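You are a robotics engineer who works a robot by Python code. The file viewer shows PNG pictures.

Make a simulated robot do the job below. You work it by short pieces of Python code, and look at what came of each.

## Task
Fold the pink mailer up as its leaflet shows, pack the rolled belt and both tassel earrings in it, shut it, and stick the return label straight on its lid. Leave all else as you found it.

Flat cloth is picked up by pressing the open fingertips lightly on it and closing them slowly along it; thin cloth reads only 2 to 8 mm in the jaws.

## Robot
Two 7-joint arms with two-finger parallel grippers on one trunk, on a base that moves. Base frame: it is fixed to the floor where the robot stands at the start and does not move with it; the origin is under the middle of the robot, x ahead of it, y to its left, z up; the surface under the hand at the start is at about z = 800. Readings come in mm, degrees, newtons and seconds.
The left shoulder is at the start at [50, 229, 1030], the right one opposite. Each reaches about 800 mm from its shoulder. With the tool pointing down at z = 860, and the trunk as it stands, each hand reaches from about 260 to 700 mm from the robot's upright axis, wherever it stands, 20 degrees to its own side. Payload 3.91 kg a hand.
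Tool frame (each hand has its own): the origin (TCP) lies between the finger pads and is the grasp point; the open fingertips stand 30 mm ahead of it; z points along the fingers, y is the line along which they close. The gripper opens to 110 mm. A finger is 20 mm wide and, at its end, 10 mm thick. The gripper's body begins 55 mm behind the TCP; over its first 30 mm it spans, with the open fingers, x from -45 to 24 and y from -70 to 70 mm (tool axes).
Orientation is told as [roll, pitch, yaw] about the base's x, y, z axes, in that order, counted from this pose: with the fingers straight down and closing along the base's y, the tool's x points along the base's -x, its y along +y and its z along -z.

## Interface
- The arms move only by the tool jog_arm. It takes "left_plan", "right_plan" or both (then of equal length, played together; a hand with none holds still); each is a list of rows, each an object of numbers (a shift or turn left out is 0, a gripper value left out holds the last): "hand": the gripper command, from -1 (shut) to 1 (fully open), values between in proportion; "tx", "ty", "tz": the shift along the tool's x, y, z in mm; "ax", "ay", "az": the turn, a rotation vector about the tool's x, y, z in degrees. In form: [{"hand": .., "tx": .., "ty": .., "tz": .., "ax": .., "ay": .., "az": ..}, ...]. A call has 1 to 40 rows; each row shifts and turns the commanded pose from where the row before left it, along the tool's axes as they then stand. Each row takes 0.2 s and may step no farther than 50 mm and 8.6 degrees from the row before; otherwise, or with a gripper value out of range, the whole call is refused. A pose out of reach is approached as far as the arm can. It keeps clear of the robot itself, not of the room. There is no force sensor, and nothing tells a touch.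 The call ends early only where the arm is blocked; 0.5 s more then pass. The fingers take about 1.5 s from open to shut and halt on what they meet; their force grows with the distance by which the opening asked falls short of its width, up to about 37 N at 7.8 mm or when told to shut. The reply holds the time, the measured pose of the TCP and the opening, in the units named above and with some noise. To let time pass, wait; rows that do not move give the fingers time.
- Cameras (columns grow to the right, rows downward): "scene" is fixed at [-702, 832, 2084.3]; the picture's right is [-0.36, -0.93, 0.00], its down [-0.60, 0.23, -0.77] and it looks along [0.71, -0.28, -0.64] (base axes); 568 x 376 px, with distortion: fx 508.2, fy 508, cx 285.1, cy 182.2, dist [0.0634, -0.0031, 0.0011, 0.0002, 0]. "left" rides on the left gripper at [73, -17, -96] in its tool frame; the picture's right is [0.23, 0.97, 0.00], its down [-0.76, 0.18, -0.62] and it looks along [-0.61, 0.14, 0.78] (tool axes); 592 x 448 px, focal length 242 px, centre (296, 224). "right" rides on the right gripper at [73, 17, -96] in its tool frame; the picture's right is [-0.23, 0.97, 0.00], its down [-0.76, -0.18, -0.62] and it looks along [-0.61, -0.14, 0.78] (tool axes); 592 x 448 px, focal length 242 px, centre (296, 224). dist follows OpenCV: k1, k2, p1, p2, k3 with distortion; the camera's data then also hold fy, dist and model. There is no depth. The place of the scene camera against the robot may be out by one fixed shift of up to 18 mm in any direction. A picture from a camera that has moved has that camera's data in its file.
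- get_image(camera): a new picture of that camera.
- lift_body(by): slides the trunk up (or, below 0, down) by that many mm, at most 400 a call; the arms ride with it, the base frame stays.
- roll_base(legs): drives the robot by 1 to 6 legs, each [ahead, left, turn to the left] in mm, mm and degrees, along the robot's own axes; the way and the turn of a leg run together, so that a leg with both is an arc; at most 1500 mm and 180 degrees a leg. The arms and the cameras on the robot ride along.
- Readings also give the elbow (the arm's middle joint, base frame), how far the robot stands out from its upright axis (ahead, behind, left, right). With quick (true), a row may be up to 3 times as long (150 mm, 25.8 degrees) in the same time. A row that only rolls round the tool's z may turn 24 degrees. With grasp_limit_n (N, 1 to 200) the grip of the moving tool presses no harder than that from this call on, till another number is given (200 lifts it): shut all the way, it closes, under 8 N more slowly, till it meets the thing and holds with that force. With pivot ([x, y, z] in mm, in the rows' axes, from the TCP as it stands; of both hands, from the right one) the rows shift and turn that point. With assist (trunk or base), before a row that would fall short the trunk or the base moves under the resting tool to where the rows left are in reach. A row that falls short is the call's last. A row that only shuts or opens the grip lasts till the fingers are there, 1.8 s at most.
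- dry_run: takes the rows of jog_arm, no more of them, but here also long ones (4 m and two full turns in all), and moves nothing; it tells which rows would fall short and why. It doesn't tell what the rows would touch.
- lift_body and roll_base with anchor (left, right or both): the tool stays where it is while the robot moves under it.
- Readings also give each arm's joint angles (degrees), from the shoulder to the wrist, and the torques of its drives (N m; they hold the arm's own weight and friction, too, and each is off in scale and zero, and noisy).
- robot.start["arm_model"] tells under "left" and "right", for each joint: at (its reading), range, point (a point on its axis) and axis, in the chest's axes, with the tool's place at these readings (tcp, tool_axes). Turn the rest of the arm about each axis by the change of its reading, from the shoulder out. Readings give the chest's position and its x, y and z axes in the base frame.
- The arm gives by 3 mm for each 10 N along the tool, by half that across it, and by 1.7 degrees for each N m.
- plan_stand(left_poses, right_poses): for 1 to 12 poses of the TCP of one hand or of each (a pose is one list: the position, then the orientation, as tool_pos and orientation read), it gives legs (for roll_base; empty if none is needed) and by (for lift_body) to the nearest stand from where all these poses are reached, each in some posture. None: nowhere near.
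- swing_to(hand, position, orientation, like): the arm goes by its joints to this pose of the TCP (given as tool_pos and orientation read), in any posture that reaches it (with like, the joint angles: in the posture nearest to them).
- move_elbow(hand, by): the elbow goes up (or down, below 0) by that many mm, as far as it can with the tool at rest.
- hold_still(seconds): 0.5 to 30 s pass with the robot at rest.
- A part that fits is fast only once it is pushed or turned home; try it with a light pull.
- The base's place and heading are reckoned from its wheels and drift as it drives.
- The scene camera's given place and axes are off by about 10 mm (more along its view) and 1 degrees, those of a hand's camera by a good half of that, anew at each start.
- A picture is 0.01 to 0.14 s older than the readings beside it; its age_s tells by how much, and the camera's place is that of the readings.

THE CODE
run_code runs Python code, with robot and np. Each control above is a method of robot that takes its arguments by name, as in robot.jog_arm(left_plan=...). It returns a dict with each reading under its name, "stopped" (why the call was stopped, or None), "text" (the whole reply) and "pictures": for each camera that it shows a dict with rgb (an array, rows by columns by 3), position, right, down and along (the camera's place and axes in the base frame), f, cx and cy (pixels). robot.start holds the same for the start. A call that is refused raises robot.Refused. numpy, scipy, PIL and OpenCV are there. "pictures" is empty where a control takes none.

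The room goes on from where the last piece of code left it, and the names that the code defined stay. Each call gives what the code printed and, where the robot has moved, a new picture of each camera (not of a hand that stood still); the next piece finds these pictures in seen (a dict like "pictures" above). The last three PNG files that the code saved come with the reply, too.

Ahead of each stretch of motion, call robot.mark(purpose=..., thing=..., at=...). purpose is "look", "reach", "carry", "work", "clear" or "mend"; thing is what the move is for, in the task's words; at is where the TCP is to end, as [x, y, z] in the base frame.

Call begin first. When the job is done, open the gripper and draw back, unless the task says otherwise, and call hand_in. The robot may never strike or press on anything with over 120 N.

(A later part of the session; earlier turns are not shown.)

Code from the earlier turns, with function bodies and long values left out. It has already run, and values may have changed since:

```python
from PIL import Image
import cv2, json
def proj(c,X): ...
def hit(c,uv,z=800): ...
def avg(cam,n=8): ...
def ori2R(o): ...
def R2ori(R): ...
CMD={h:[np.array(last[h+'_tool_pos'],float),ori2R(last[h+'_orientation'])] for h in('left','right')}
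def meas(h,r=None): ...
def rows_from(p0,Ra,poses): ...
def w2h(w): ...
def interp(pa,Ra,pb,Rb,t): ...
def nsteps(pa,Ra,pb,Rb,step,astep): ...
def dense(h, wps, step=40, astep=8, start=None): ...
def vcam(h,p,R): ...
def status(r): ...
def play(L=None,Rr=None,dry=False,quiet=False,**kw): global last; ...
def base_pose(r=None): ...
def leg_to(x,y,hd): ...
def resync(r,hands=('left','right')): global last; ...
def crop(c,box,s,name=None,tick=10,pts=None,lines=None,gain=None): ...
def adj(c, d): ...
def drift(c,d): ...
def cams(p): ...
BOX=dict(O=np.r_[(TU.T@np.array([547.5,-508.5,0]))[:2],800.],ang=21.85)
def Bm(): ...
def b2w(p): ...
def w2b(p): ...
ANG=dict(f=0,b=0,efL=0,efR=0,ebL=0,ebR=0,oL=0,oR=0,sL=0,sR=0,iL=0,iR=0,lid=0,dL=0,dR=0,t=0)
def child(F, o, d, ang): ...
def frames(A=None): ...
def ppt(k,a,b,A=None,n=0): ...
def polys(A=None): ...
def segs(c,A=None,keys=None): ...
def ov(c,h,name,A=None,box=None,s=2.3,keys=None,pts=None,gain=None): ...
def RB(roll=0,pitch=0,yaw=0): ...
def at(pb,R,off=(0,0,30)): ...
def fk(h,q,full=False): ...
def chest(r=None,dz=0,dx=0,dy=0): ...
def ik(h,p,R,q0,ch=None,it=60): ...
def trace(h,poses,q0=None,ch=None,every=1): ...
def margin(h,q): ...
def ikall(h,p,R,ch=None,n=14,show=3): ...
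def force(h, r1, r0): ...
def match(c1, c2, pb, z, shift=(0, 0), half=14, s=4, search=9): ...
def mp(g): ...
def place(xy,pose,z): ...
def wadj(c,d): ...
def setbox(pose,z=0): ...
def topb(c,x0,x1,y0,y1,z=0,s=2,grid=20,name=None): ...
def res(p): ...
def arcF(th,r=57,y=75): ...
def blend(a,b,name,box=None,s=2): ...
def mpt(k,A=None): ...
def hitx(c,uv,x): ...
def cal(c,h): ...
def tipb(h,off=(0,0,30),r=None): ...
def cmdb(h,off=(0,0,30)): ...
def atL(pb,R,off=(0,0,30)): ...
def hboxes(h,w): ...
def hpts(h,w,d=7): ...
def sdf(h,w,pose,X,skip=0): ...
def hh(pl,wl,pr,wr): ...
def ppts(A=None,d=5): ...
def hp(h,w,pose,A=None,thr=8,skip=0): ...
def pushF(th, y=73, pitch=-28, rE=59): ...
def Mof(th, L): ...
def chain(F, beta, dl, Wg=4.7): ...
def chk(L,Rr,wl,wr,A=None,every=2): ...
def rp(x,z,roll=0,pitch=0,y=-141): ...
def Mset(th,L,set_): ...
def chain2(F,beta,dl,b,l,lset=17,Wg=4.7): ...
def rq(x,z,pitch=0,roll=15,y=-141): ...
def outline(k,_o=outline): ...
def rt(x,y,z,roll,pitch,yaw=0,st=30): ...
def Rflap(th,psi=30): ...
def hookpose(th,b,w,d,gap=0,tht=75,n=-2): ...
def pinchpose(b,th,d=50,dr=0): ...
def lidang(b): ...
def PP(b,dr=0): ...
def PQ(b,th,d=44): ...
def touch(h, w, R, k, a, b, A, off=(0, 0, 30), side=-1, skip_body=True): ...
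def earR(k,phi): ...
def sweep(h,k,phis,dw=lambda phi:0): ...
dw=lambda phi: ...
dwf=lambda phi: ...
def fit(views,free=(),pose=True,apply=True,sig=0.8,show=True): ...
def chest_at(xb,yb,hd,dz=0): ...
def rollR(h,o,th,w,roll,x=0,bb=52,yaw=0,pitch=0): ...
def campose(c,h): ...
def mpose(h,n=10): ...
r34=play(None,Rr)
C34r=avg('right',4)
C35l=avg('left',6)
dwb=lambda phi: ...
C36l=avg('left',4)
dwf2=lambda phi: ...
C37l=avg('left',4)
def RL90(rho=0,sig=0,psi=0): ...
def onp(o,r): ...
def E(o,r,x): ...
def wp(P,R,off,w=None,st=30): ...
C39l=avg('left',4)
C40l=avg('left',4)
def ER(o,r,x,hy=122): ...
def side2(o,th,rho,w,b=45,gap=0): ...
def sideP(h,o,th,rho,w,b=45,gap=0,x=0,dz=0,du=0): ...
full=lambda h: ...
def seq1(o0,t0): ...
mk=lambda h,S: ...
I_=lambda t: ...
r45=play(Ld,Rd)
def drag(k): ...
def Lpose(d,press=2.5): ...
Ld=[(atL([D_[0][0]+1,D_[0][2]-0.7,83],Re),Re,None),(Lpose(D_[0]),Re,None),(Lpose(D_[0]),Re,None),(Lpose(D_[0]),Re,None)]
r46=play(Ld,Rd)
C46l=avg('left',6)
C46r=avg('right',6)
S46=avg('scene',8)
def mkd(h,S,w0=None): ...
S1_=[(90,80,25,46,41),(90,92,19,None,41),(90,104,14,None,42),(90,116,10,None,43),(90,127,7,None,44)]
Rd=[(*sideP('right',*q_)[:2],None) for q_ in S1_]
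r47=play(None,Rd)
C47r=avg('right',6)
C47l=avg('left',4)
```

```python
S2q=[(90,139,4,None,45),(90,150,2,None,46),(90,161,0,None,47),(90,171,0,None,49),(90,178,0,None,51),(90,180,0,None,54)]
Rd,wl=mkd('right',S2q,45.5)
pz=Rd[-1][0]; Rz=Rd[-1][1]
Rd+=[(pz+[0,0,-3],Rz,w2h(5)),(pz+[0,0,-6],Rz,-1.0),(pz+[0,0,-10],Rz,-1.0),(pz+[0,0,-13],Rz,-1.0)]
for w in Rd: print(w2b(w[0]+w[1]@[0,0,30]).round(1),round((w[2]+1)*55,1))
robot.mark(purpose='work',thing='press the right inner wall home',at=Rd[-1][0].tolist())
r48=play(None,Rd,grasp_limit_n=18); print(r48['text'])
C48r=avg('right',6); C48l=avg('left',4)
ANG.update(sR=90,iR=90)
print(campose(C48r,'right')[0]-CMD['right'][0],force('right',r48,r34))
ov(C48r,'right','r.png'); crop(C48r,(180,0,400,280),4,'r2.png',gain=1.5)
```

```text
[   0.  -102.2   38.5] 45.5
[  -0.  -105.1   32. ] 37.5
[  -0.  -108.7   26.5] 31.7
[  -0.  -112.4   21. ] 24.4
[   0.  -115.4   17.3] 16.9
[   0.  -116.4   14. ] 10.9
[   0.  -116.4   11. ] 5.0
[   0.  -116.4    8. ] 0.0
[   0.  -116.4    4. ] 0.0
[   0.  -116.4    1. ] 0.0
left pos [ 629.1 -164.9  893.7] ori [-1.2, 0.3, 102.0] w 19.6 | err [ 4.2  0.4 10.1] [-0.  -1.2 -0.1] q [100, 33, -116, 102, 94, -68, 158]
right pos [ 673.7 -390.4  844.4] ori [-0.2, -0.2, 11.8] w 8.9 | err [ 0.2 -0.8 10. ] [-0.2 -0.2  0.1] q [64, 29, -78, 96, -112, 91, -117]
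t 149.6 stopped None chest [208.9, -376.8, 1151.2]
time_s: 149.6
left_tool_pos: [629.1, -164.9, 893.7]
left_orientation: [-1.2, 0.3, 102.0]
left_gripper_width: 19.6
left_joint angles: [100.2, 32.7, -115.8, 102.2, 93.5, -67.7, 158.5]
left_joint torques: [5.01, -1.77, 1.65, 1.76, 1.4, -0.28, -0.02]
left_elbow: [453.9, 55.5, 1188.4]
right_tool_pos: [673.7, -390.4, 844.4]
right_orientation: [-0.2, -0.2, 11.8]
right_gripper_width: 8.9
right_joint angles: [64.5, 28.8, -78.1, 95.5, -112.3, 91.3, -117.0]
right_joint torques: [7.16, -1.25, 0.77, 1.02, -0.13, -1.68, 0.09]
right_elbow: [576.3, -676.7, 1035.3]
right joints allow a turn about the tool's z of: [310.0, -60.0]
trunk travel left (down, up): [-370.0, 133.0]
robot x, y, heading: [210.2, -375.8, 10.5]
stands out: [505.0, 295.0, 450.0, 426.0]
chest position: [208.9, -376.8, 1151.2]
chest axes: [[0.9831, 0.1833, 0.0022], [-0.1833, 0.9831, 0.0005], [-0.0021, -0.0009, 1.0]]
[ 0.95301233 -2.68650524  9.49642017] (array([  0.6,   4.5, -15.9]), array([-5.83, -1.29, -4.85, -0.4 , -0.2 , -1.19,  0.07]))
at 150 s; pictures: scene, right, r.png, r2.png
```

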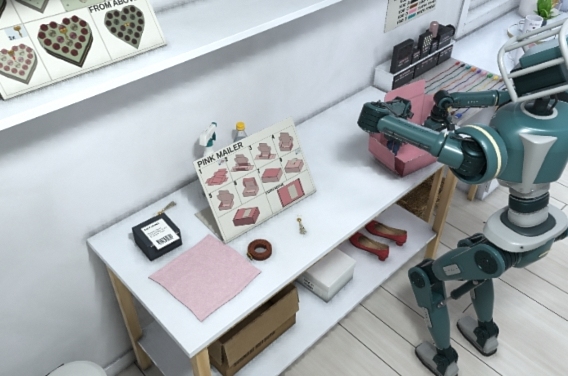

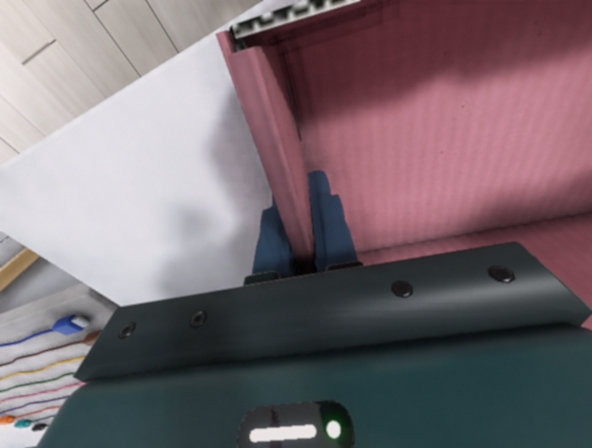

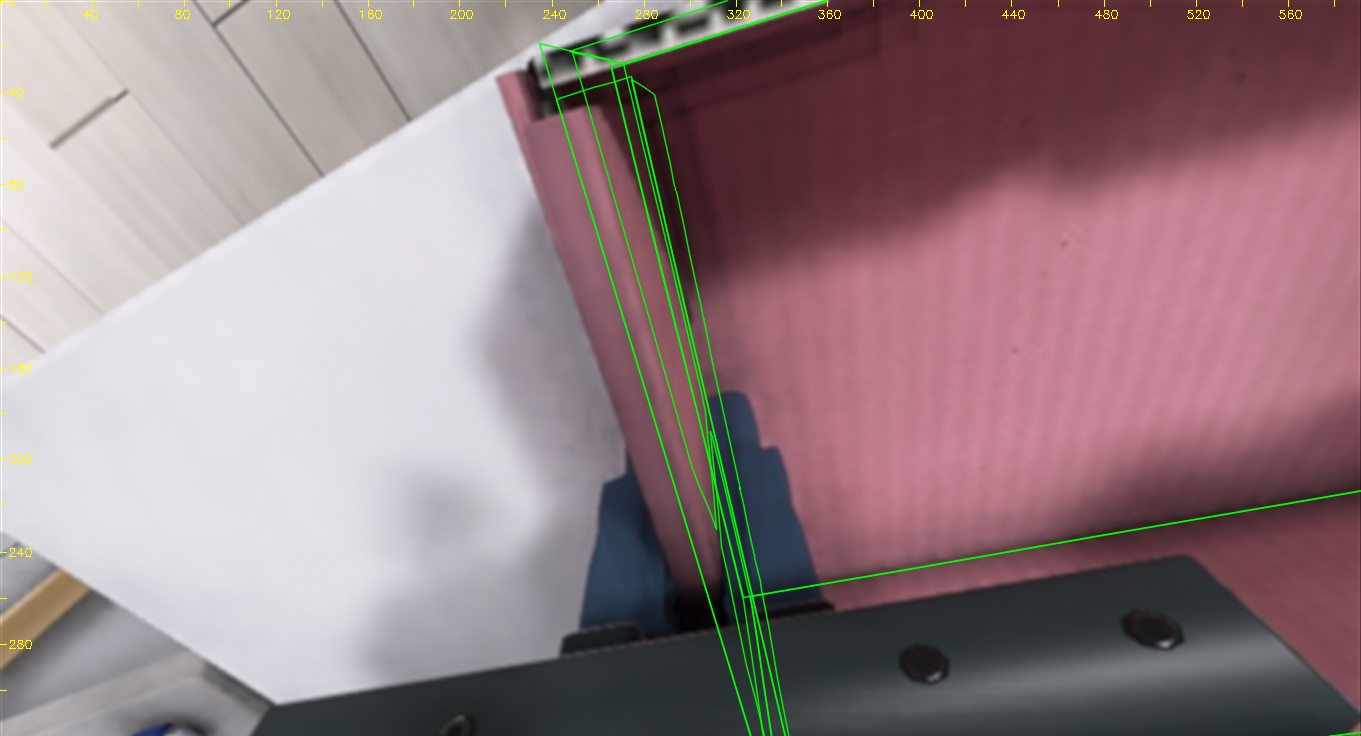

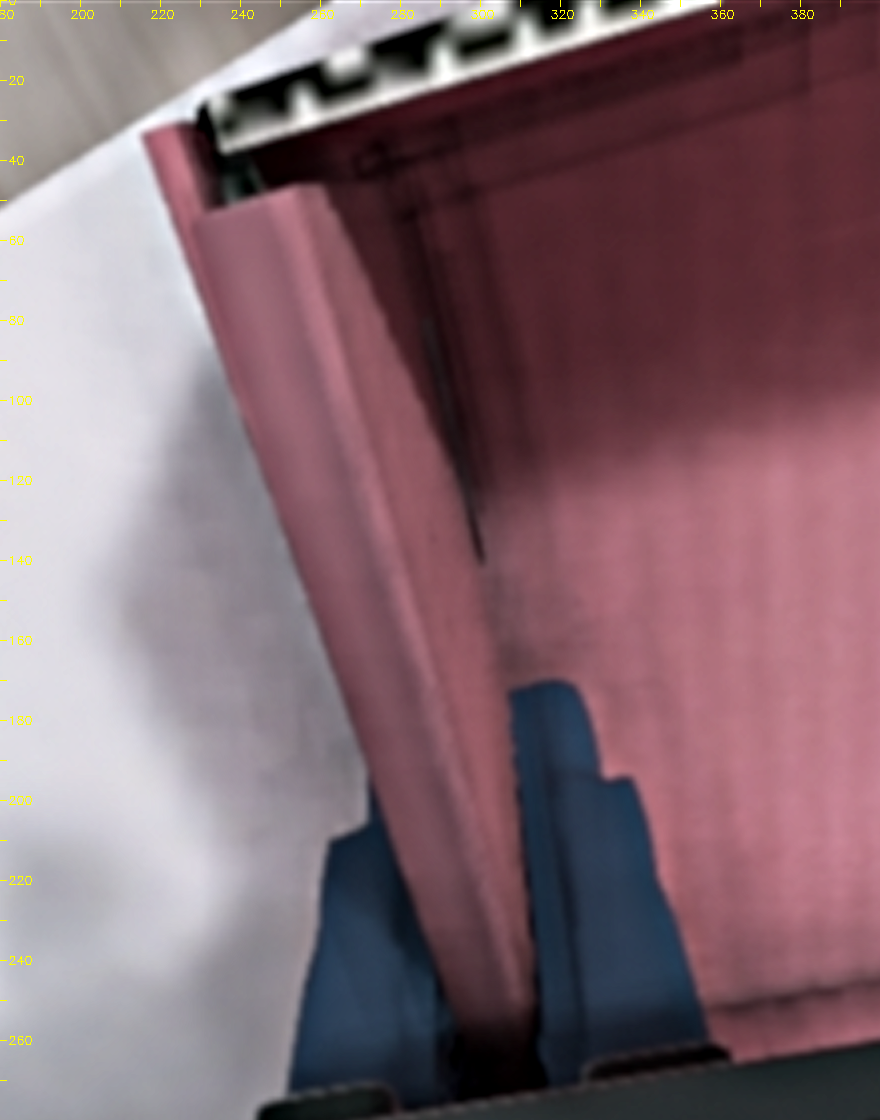

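```python
print([k for k in r48.keys()])
def enh(c,box,s,name,g=0.5,**kw):
    im=c['rgb'].astype(float); x0,y0,x1,y1=box; sub=im[max(0,y0):y1,max(0,x0):x1]; lo,hi=np.percentile(sub,0.5),np.percentile(sub,99.5)
    im=(np.clip((im-lo)/(hi-lo),0,1)**g*255).astype(np.uint8); return crop(im,box,s,name,**kw)
C48r=avg('right',16)
enh(C48r,(250,30,330,190),7,'r.png',gain=2)
c=cal(C48r,'right')
for nm,P_ in[('slot in',[[-55.4,-110.7,0],[-24.3,-110.7,0]]),('slot out',[[-55.4,-114.3,0],[-24.3,-114.3,0]])]: print(nm,proj(c,b2w(P_)).round(1).tolist())
print(tipb('right'))
```

```text
['stopped', 'text', 'time_s', 'left_tool_pos', 'left_orientation', 'left_gripper_width', 'left_joint angles', 'left_joint torques', 'left_elbow', 'right_tool_pos', 'right_orientation', 'right_gripper_width', 'right_joint angles', 'right_joint torques', 'right_elbow', "right joints allow a turn about the tool's z of", 'trunk travel left (down, up)', 'robot x, y, heading', 'stands out', 'chest position', 'chest axes', 'pictures']
slot in [[293.6, 76.2], [306.8, 138.6]]
slot out [[286.4, 78.2], [300.6, 140.2]]
[   0.1208643  -117.23153318   11.01477505]
at 150 s; pictures: r.png
```

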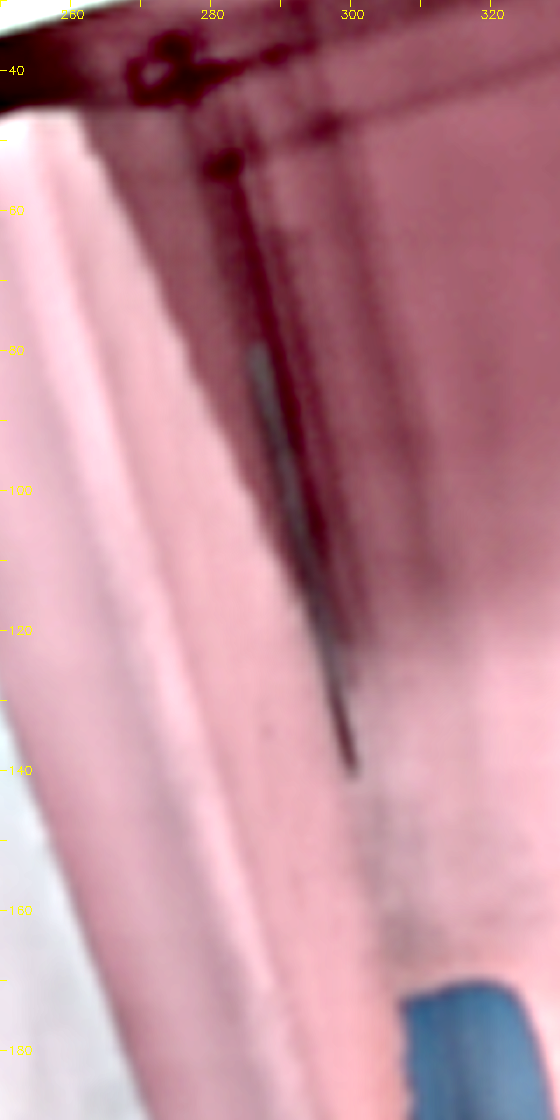

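```python
p0,R0_=CMD['right']
Rd=[(p0+[0,0,5],R0_,None),(p0+[0,0,9],R0_,w2h(24)),(p0+[0,0,9],R0_,w2h(24))]
robot.mark(purpose='work',thing='check that the right inner wall holds',at=Rd[-1][0].tolist())
r49=play(None,Rd); print(r49['text'][-200:])
C49r=avg('right',12)
crop(C49r,(180,0,400,280),4,'r2.png',gain=1.5); enh(C49r,(250,30,340,190),7,'r.png',gain=2)
```

```text
left pos [ 629.2 -164.9  893.6] ori [-1.1, 0.2, 102.0] w 19.6 | err [ 4.3  0.4 10. ] [ 0.  -1.1 -0.1] q [100, 33, -116, 102, 94, -68, 158]
right pos [ 672.5 -388.1  844.8] ori [0.1, -0.1, 11.8] w 24.0 | err [-1.   1.5  1.4] [ 0.1 -0.1  0.1] q [65, 29, -78, 96, -112, 91, -117]
t 151.0 stopped None chest [209.8, -375.7, 1152.5]
heading: [210.2, -375.7, 10.5]
stands out: [505.0, 295.0, 450.0, 425.0]
chest position: [209.8, -375.7, 1152.5]
chest axes: [[0.983, 0.1834, 0.0009], [-0.1834, 0.983, 0.0001], [-0.0008, -0.0003, 1.0]]
at 151 s; pictures: scene, right, r2.png, r.png
```

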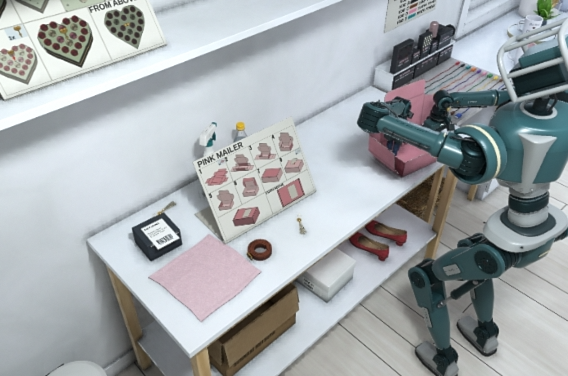

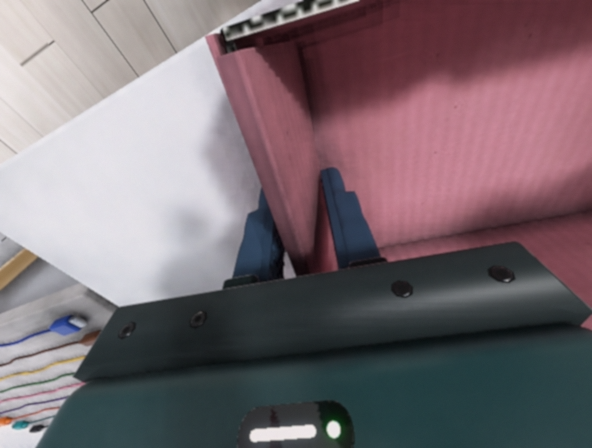

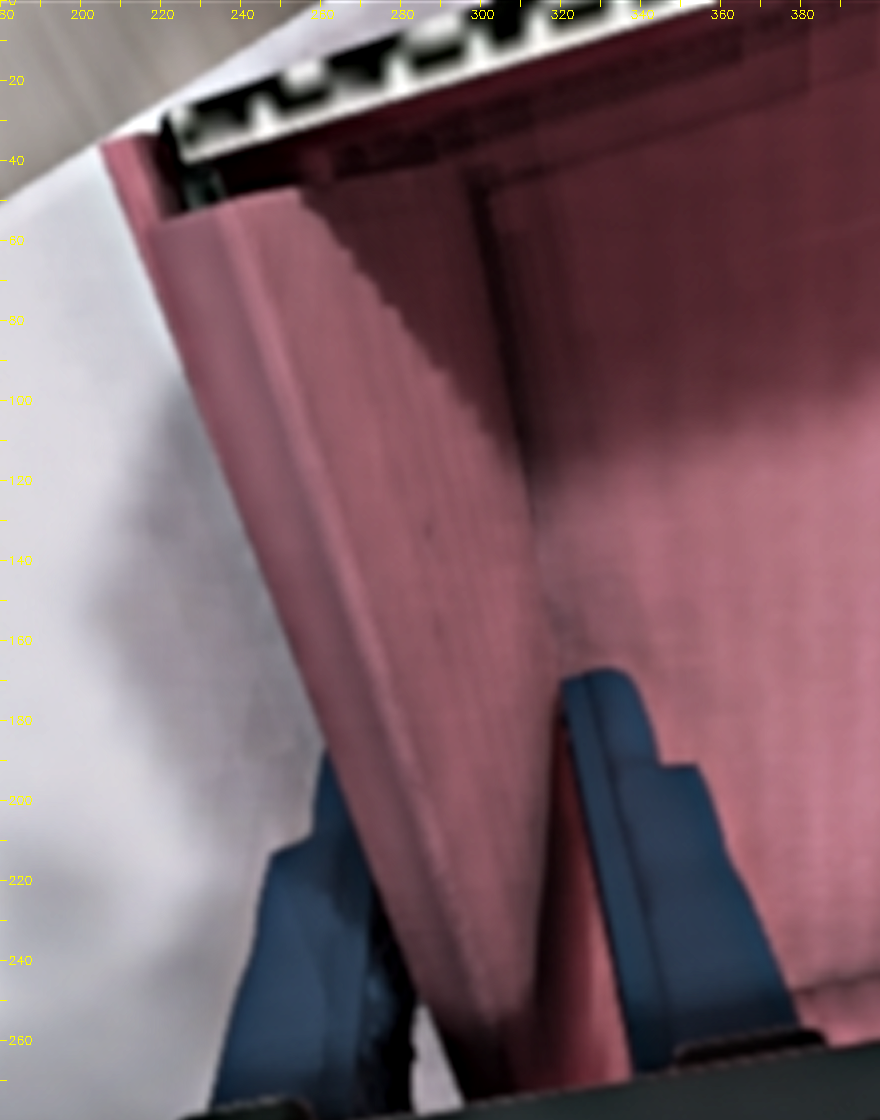

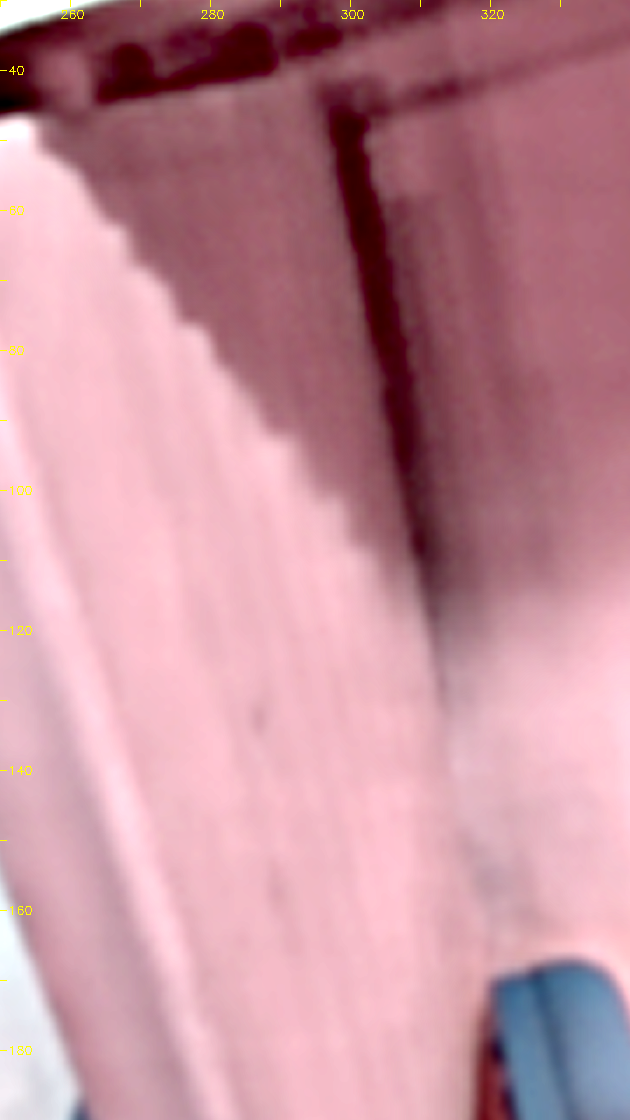

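```python
Rv=RB(0,0,0)
rows=[(22,-114.5,24),(20,-114.5,11),(17,-114.5,0),(14,-114.5,0),(10,-114.5,0),(5,-115,0),(0,-115.7,0),(-3,-116.6,0),(-6,-117.5,0),(-8,-118.3,0)]
Rd=[(at([0,y,z],Rv),Rv,w2h(w)) for z,y,w in rows]
robot.mark(purpose='work',thing='press the right inner wall home',at=Rd[-1][0].tolist())
r50=play(None,Rd,grasp_limit_n=30); print(r50['text'][-120:])
C50r=avg('right',12)
print(campose(C50r,'right')[0]-CMD['right'][0],force('right',r50,r49),tipb('right'))
crop(C50r,(180,0,400,280),4,'r2.png',gain=1.5); enh(C50r,(250,30,340,190),7,'r.png',gain=2)
```

```text
left pos [ 628.  -164.9  893.2] ori [-1.3, 0.5, 102.1] w 19.3 | err [3.1 0.4 9.6] [-0.2 -1.4  0. ] q [100, 33, -116, 102, 93, -68, 158]
right pos [ 675.4 -390.4  847.3] ori [-0.1, -0.8, 11.8] w 9.1 | err [ 1.5  1.2 21.9] [ 0.1 -0.8  0.1] q [65, 29, -78, 95, -112, 91, -117]
t 153.4 stopped None chest [207.2, -375.2, 1152.4]
 position: [207.2, -375.2, 1152.4]
chest axes: [[0.983, 0.1836, 0.0036], [-0.1836, 0.983, 0.0], [-0.0036, -0.0006, 1.0]]
[ 2.93810623 -0.09588707 22.58678241] (array([  2.5,   6.6, -39.2]), array([-15.54,  -0.69, -10.09,  -3.03,  -0.05,  -1.74,   0.1 ])) [   2.09970867 -117.52260604   13.91737948]
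at 153 s; pictures: scene, right, r2.png, r.png
```

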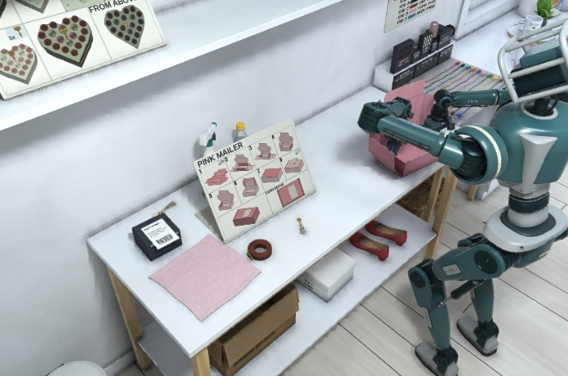

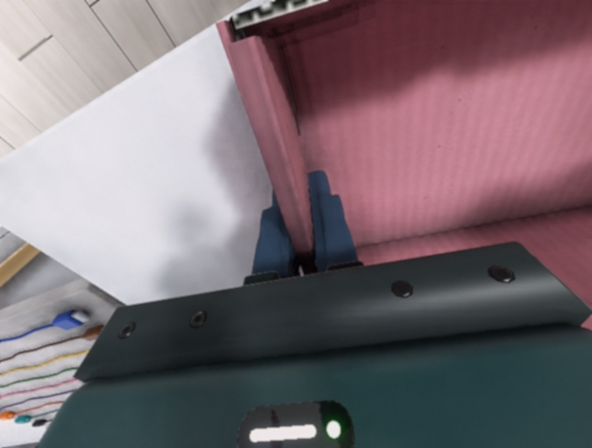

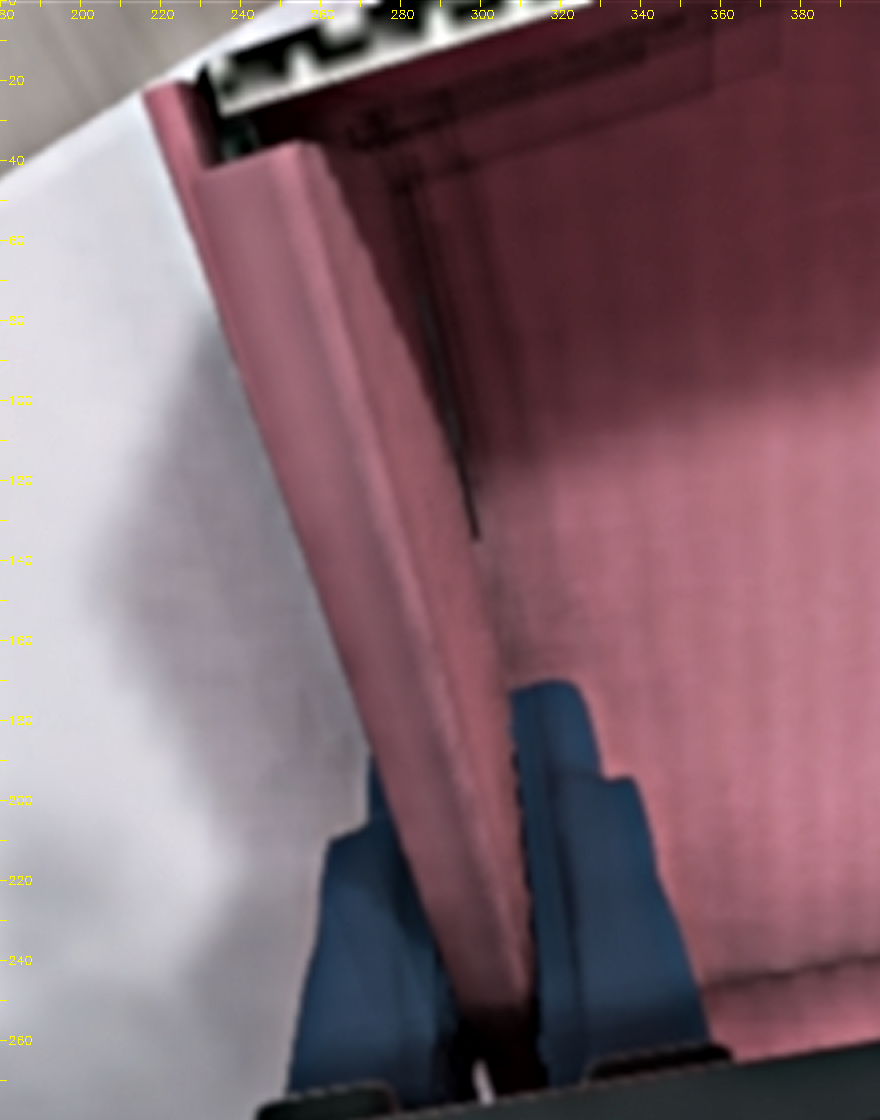

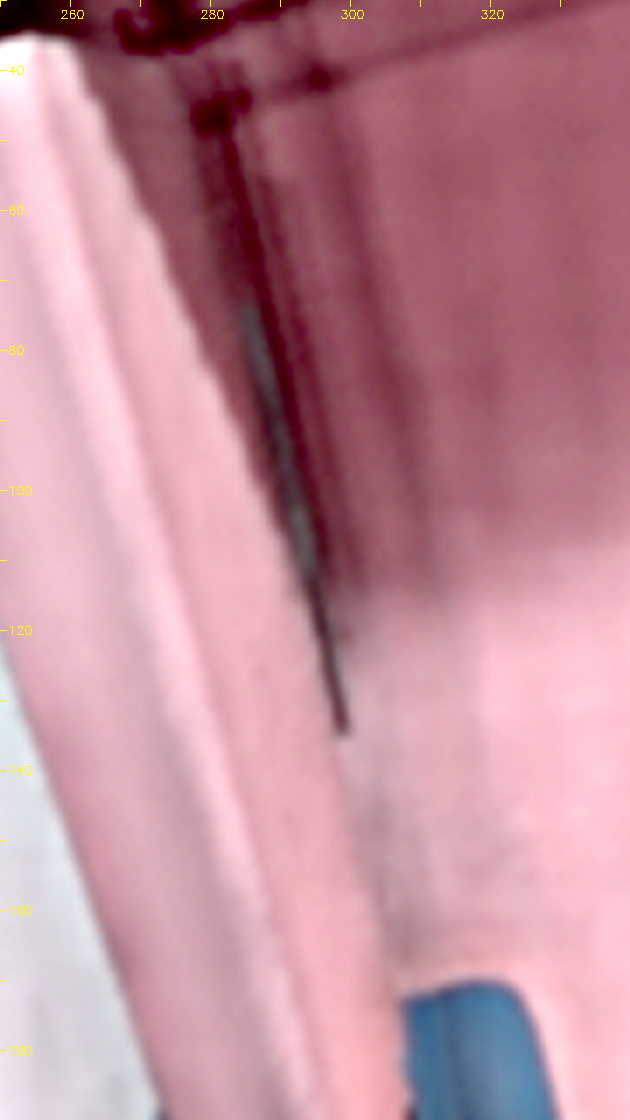

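```python
Rd=[(at([0,-117.5,-13],Rv),Rv,None),(at([0,-116.5,-13],Rv),Rv,w2h(4.5)),(at([0,-116,-12],Rv),Rv,None)]
robot.mark(purpose='work',thing='press the right inner wall home',at=Rd[-1][0].tolist())
r51=play(None,Rd,grasp_limit_n=20)
C51r=avg('right',12)
print(campose(C51r,'right')[0]-CMD['right'][0],force('right',r51,r49),tipb('right'))
crop(C51r,(180,0,400,280),4,'r2.png',gain=1.5); enh(C51r,(250,30,340,190),7,'r.png',gain=2)
```

```text
left pos [ 627.1 -166.2  893.9] ori [-0.8, 0.2, 101.9] w 20.0 | err [ 2.2 -0.9 10.3] [-0.  -0.8 -0.2] q [100, 33, -116, 102, 94, -68, 158]
right pos [ 676.3 -389.6  836.9] ori [-0.2, -0.8, 11.9] w 9.1 | err [ 2.8 -0.3 15.5] [-0.  -0.8  0.2] q [64, 28, -79, 95, -113, 90, -117]
t 154.1 stopped None chest [209.1, -375.5, 1151.3]
[ 2.78127396 -1.64543889 14.99260693] (array([ -2.4,   8.2, -24.1]), array([-10.68,  -3.25,  -6.85,  -0.29,   0.9 ,  -1.12,   0.14])) [   3.14329899 -116.97296483    3.51751654]
at 154 s; pictures: scene, right, r2.png, r.png
```

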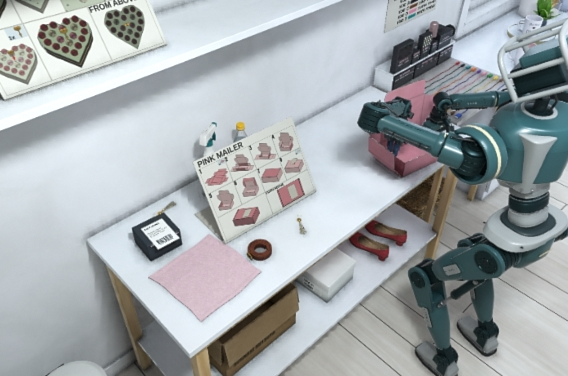

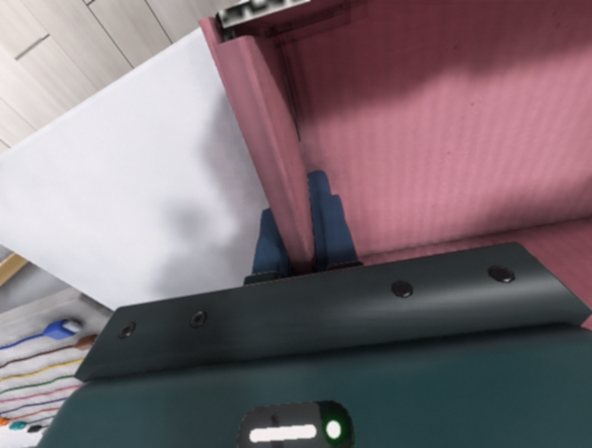

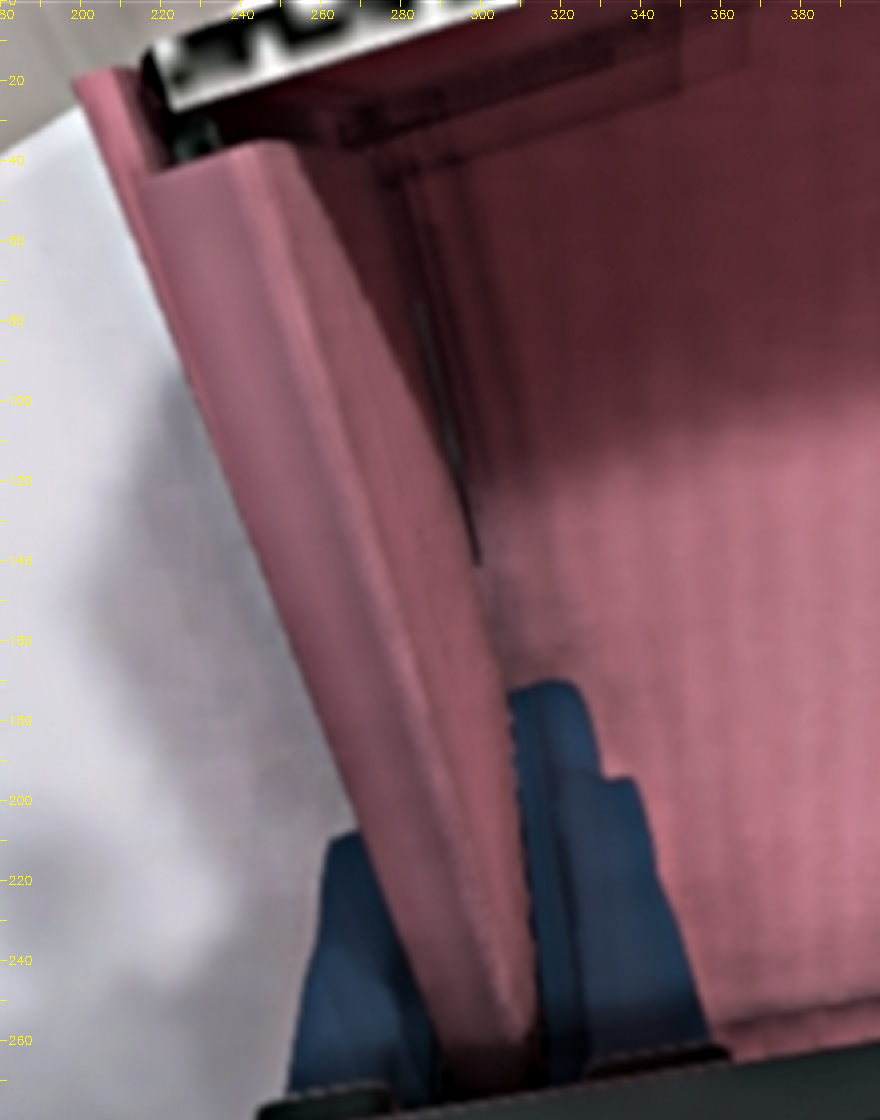

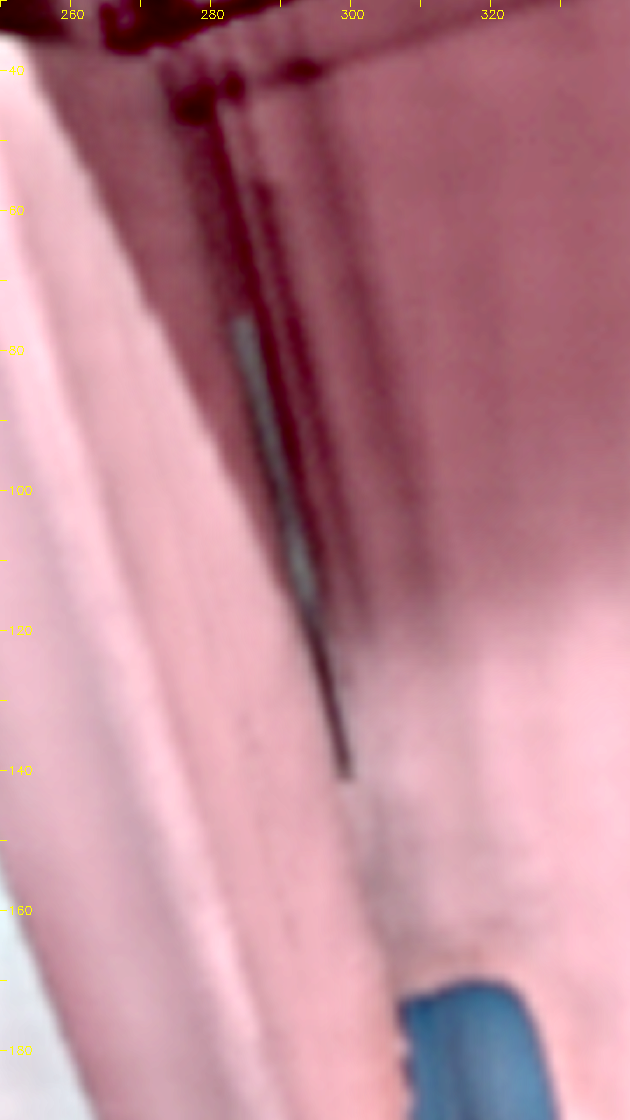

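```python
Rd=[(at([1,-116.5,-4],Rv),Rv,None),(at([1,-116.5,1],Rv),Rv,w2h(22)),(at([1,-116.5,6],Rv),Rv,w2h(22))]
robot.mark(purpose='work',thing='check that the right inner wall holds',at=Rd[-1][0].tolist())
r52=play(None,Rd)
C52r=avg('right',12)
crop(C52r,(180,0,400,280),4,'r2.png',gain=1.5); enh(C52r,(250,30,340,190),7,'r.png',gain=2)
```

```text
left pos [ 627.4 -165.9  893.5] ori [-0.8, 0.2, 101.9] w 19.4 | err [ 2.5 -0.6  9.9] [-0.  -0.8 -0.2] q [100, 33, -116, 102, 94, -68, 158]
right pos [ 675.1 -389.   842.9] ori [0.2, 0.0, 11.9] w 22.1 | err [0.6 0.6 3.5] [0.2 0.  0.2] q [65, 29, -78, 95, -112, 91, -117]
t 155.7 stopped None chest [210.8, -376.6, 1151.6]
at 156 s; pictures: scene, right, r2.png, r.png
```

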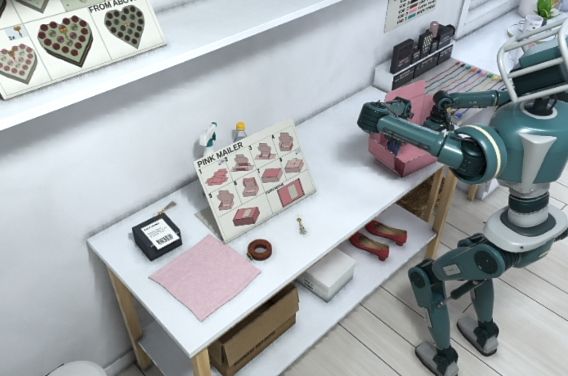

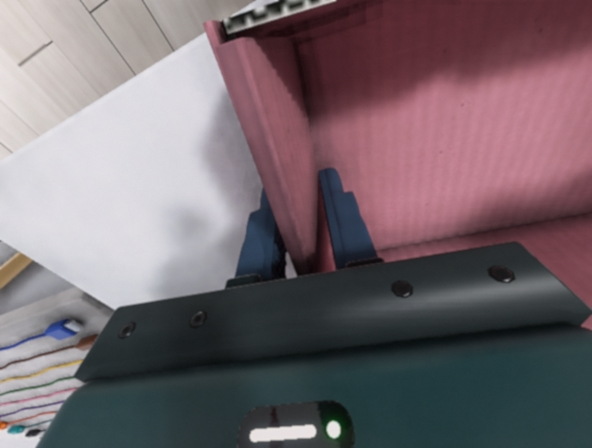

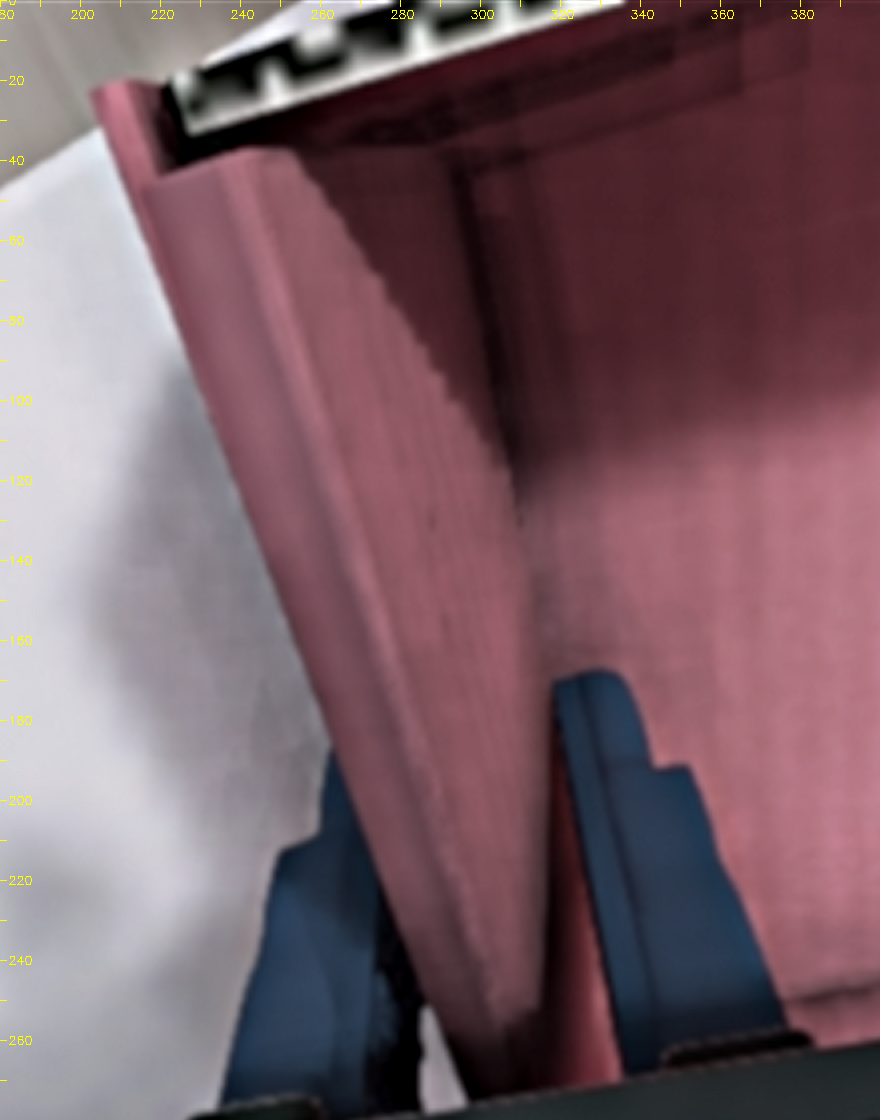

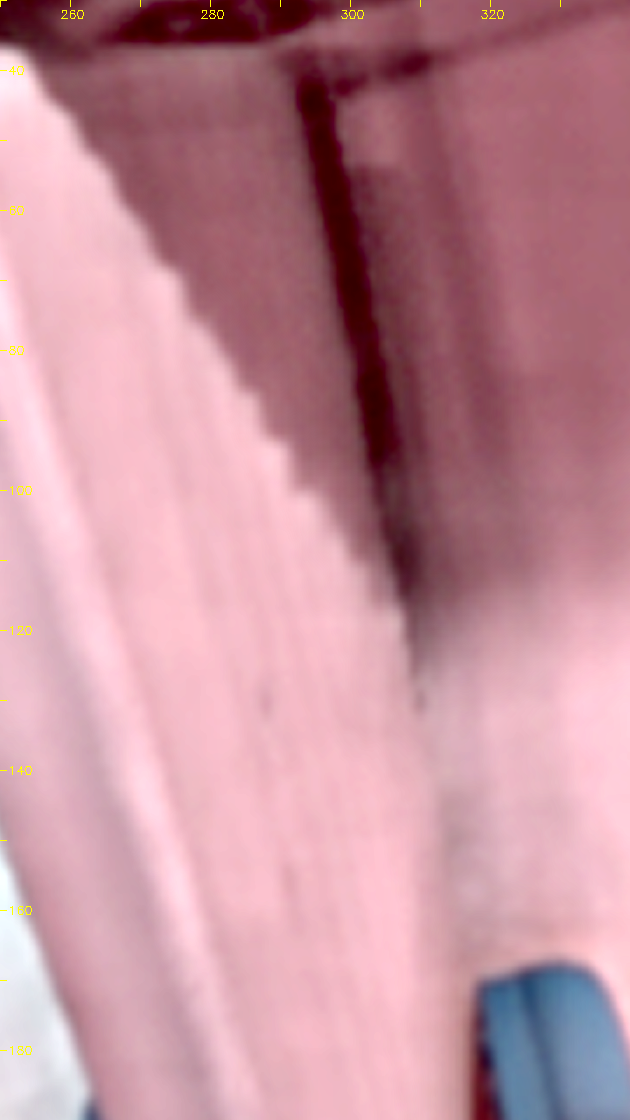

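```python
def topT(c,h,x0,x1,y0,y1,dz,s=12,name=None):
    # top view in the hand's own frame: x ahead of the TCP, y left, plane dz under the fingertips
    c=cal(c,h); p,R=campose(c,h); p=p; ex=-R[:,0]; ex=np.r_[ex[:2],0]/np.linalg.norm(ex[:2]); ey=np.array([-ex[1],ex[0],0]); O=p+R@[0,0,30]; O[2]=dz
    xs=np.arange(x1,x0,-1/s); ys=np.arange(y1,y0,-1/s); Pw=O+xs[:,None,None]*ex+ys[None,:,None]*ey
    uv=proj(c,Pw.reshape(-1,3)).reshape(len(xs),len(ys),2).astype(np.float32)
    im=cv2.remap(c['rgb'],uv[...,0],uv[...,1],cv2.INTER_CUBIC).astype(float); lo,hi=np.percentile(im,0.5),np.percentile(im,99.5)
    im=(np.clip((im-lo)/(hi-lo),0,1)**0.55*255).astype(np.uint8).copy()
    for y in range(int(y0),int(y1),2):
        u=int((y1-y)*s); cv2.line(im,(u,0),(u,8),(255,255,0),1); 
        if y%4==0: cv2.putText(im,str(y),(u-6,20),0,0.35,(255,255,0),1)
    for x in range(int(x0),int(x1),10):
        v=int((x1-x)*s); cv2.putText(im,str(x),(0,v+4),0,0.35,(255,255,0),1)
    return im
z0=BOX['O'][2]
Image.fromarray(np.hstack([topT(C,'right',-80,10,-6,18,z0-1) for C in(C48r,C50r,C51r,C52r)])).save('a.png')
B_=dict(BOX)
ims=[topb(cal(C,h),*r_,0,14,10) for C,h,r_ in[(C36l,'left',(-40,10,100,125)),(C37l,'left',(-65,-15,100,125)),(C34r,'right',(-65,-15,-128,-103))]]
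print([type(i) for i in ims])
```

```text
[<class 'numpy.ndarray'>, <class 'numpy.ndarray'>, <class 'numpy.ndarray'>]
at 156 s; pictures: a.png
```

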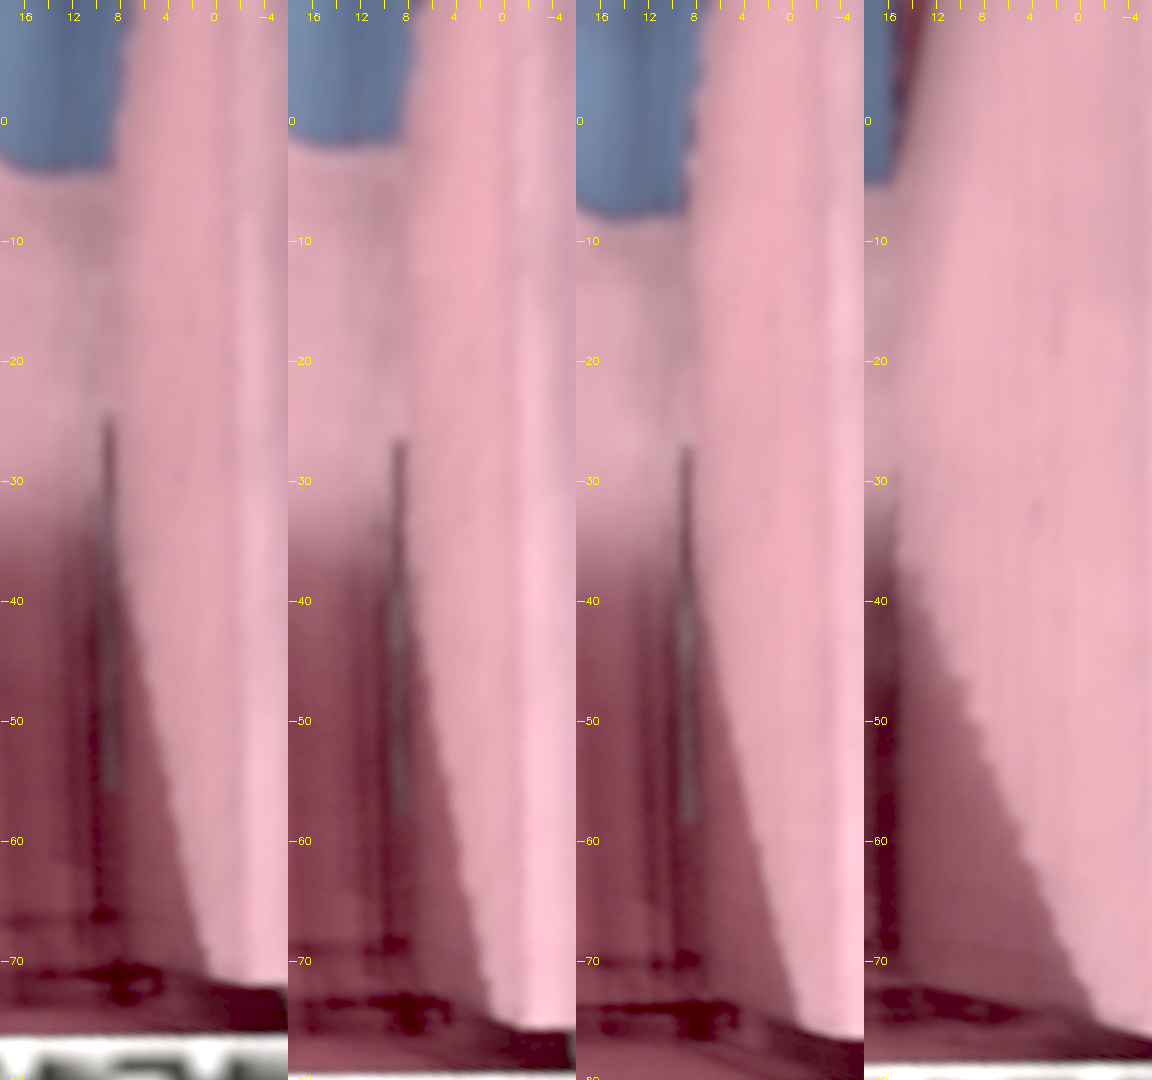

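```python
def topw(c,h,px,rx,ry,z,s=14):
    c=cal(c,h); O=hit(c,px,BOX['O'][2]+z); B=Bm(); xs=np.arange(rx,-rx,-1/s); ys=np.arange(ry,-ry,-1/s); Pw=O+xs[:,None,None]*B[:,0]+ys[None,:,None]*B[:,1]
    uv=proj(c,Pw.reshape(-1,3)).reshape(len(xs),len(ys),2).astype(np.float32); im=cv2.remap(c['rgb'],uv[...,0],uv[...,1],cv2.INTER_CUBIC).copy()
    for y in range(-ry,ry): cv2.line(im,(int((ry-y)*s),0),(int((ry-y)*s),10 if y%5 else 22),(255,255,0),1)
    print(w2b(c['position'])-w2b(O))
    return im
Image.fromarray(np.hstack([topw(C36l,'left',(359,158),22,11,0),topw(C37l,'left',(345,169),22,11,0),topw(C34r,'right',(258.5,182),22,11,0),topw(C35l,'left',(512,147),22,11,0)])).save('a.png')
crop(C40l,(415,35,560,115),9,'b.png'); crop(C39l,(80,110,215,175),9,'c.png')
```

```text
[-62.98045038 -26.86829495 159.63635521]
[-66.96518959  -4.44282138 161.43787592]
[-79.81516663  -0.48064738 169.7385624 ]
[-11.91970717  -7.37157115 137.15878531]
at 156 s; pictures: a.png, b.png, c.png
```

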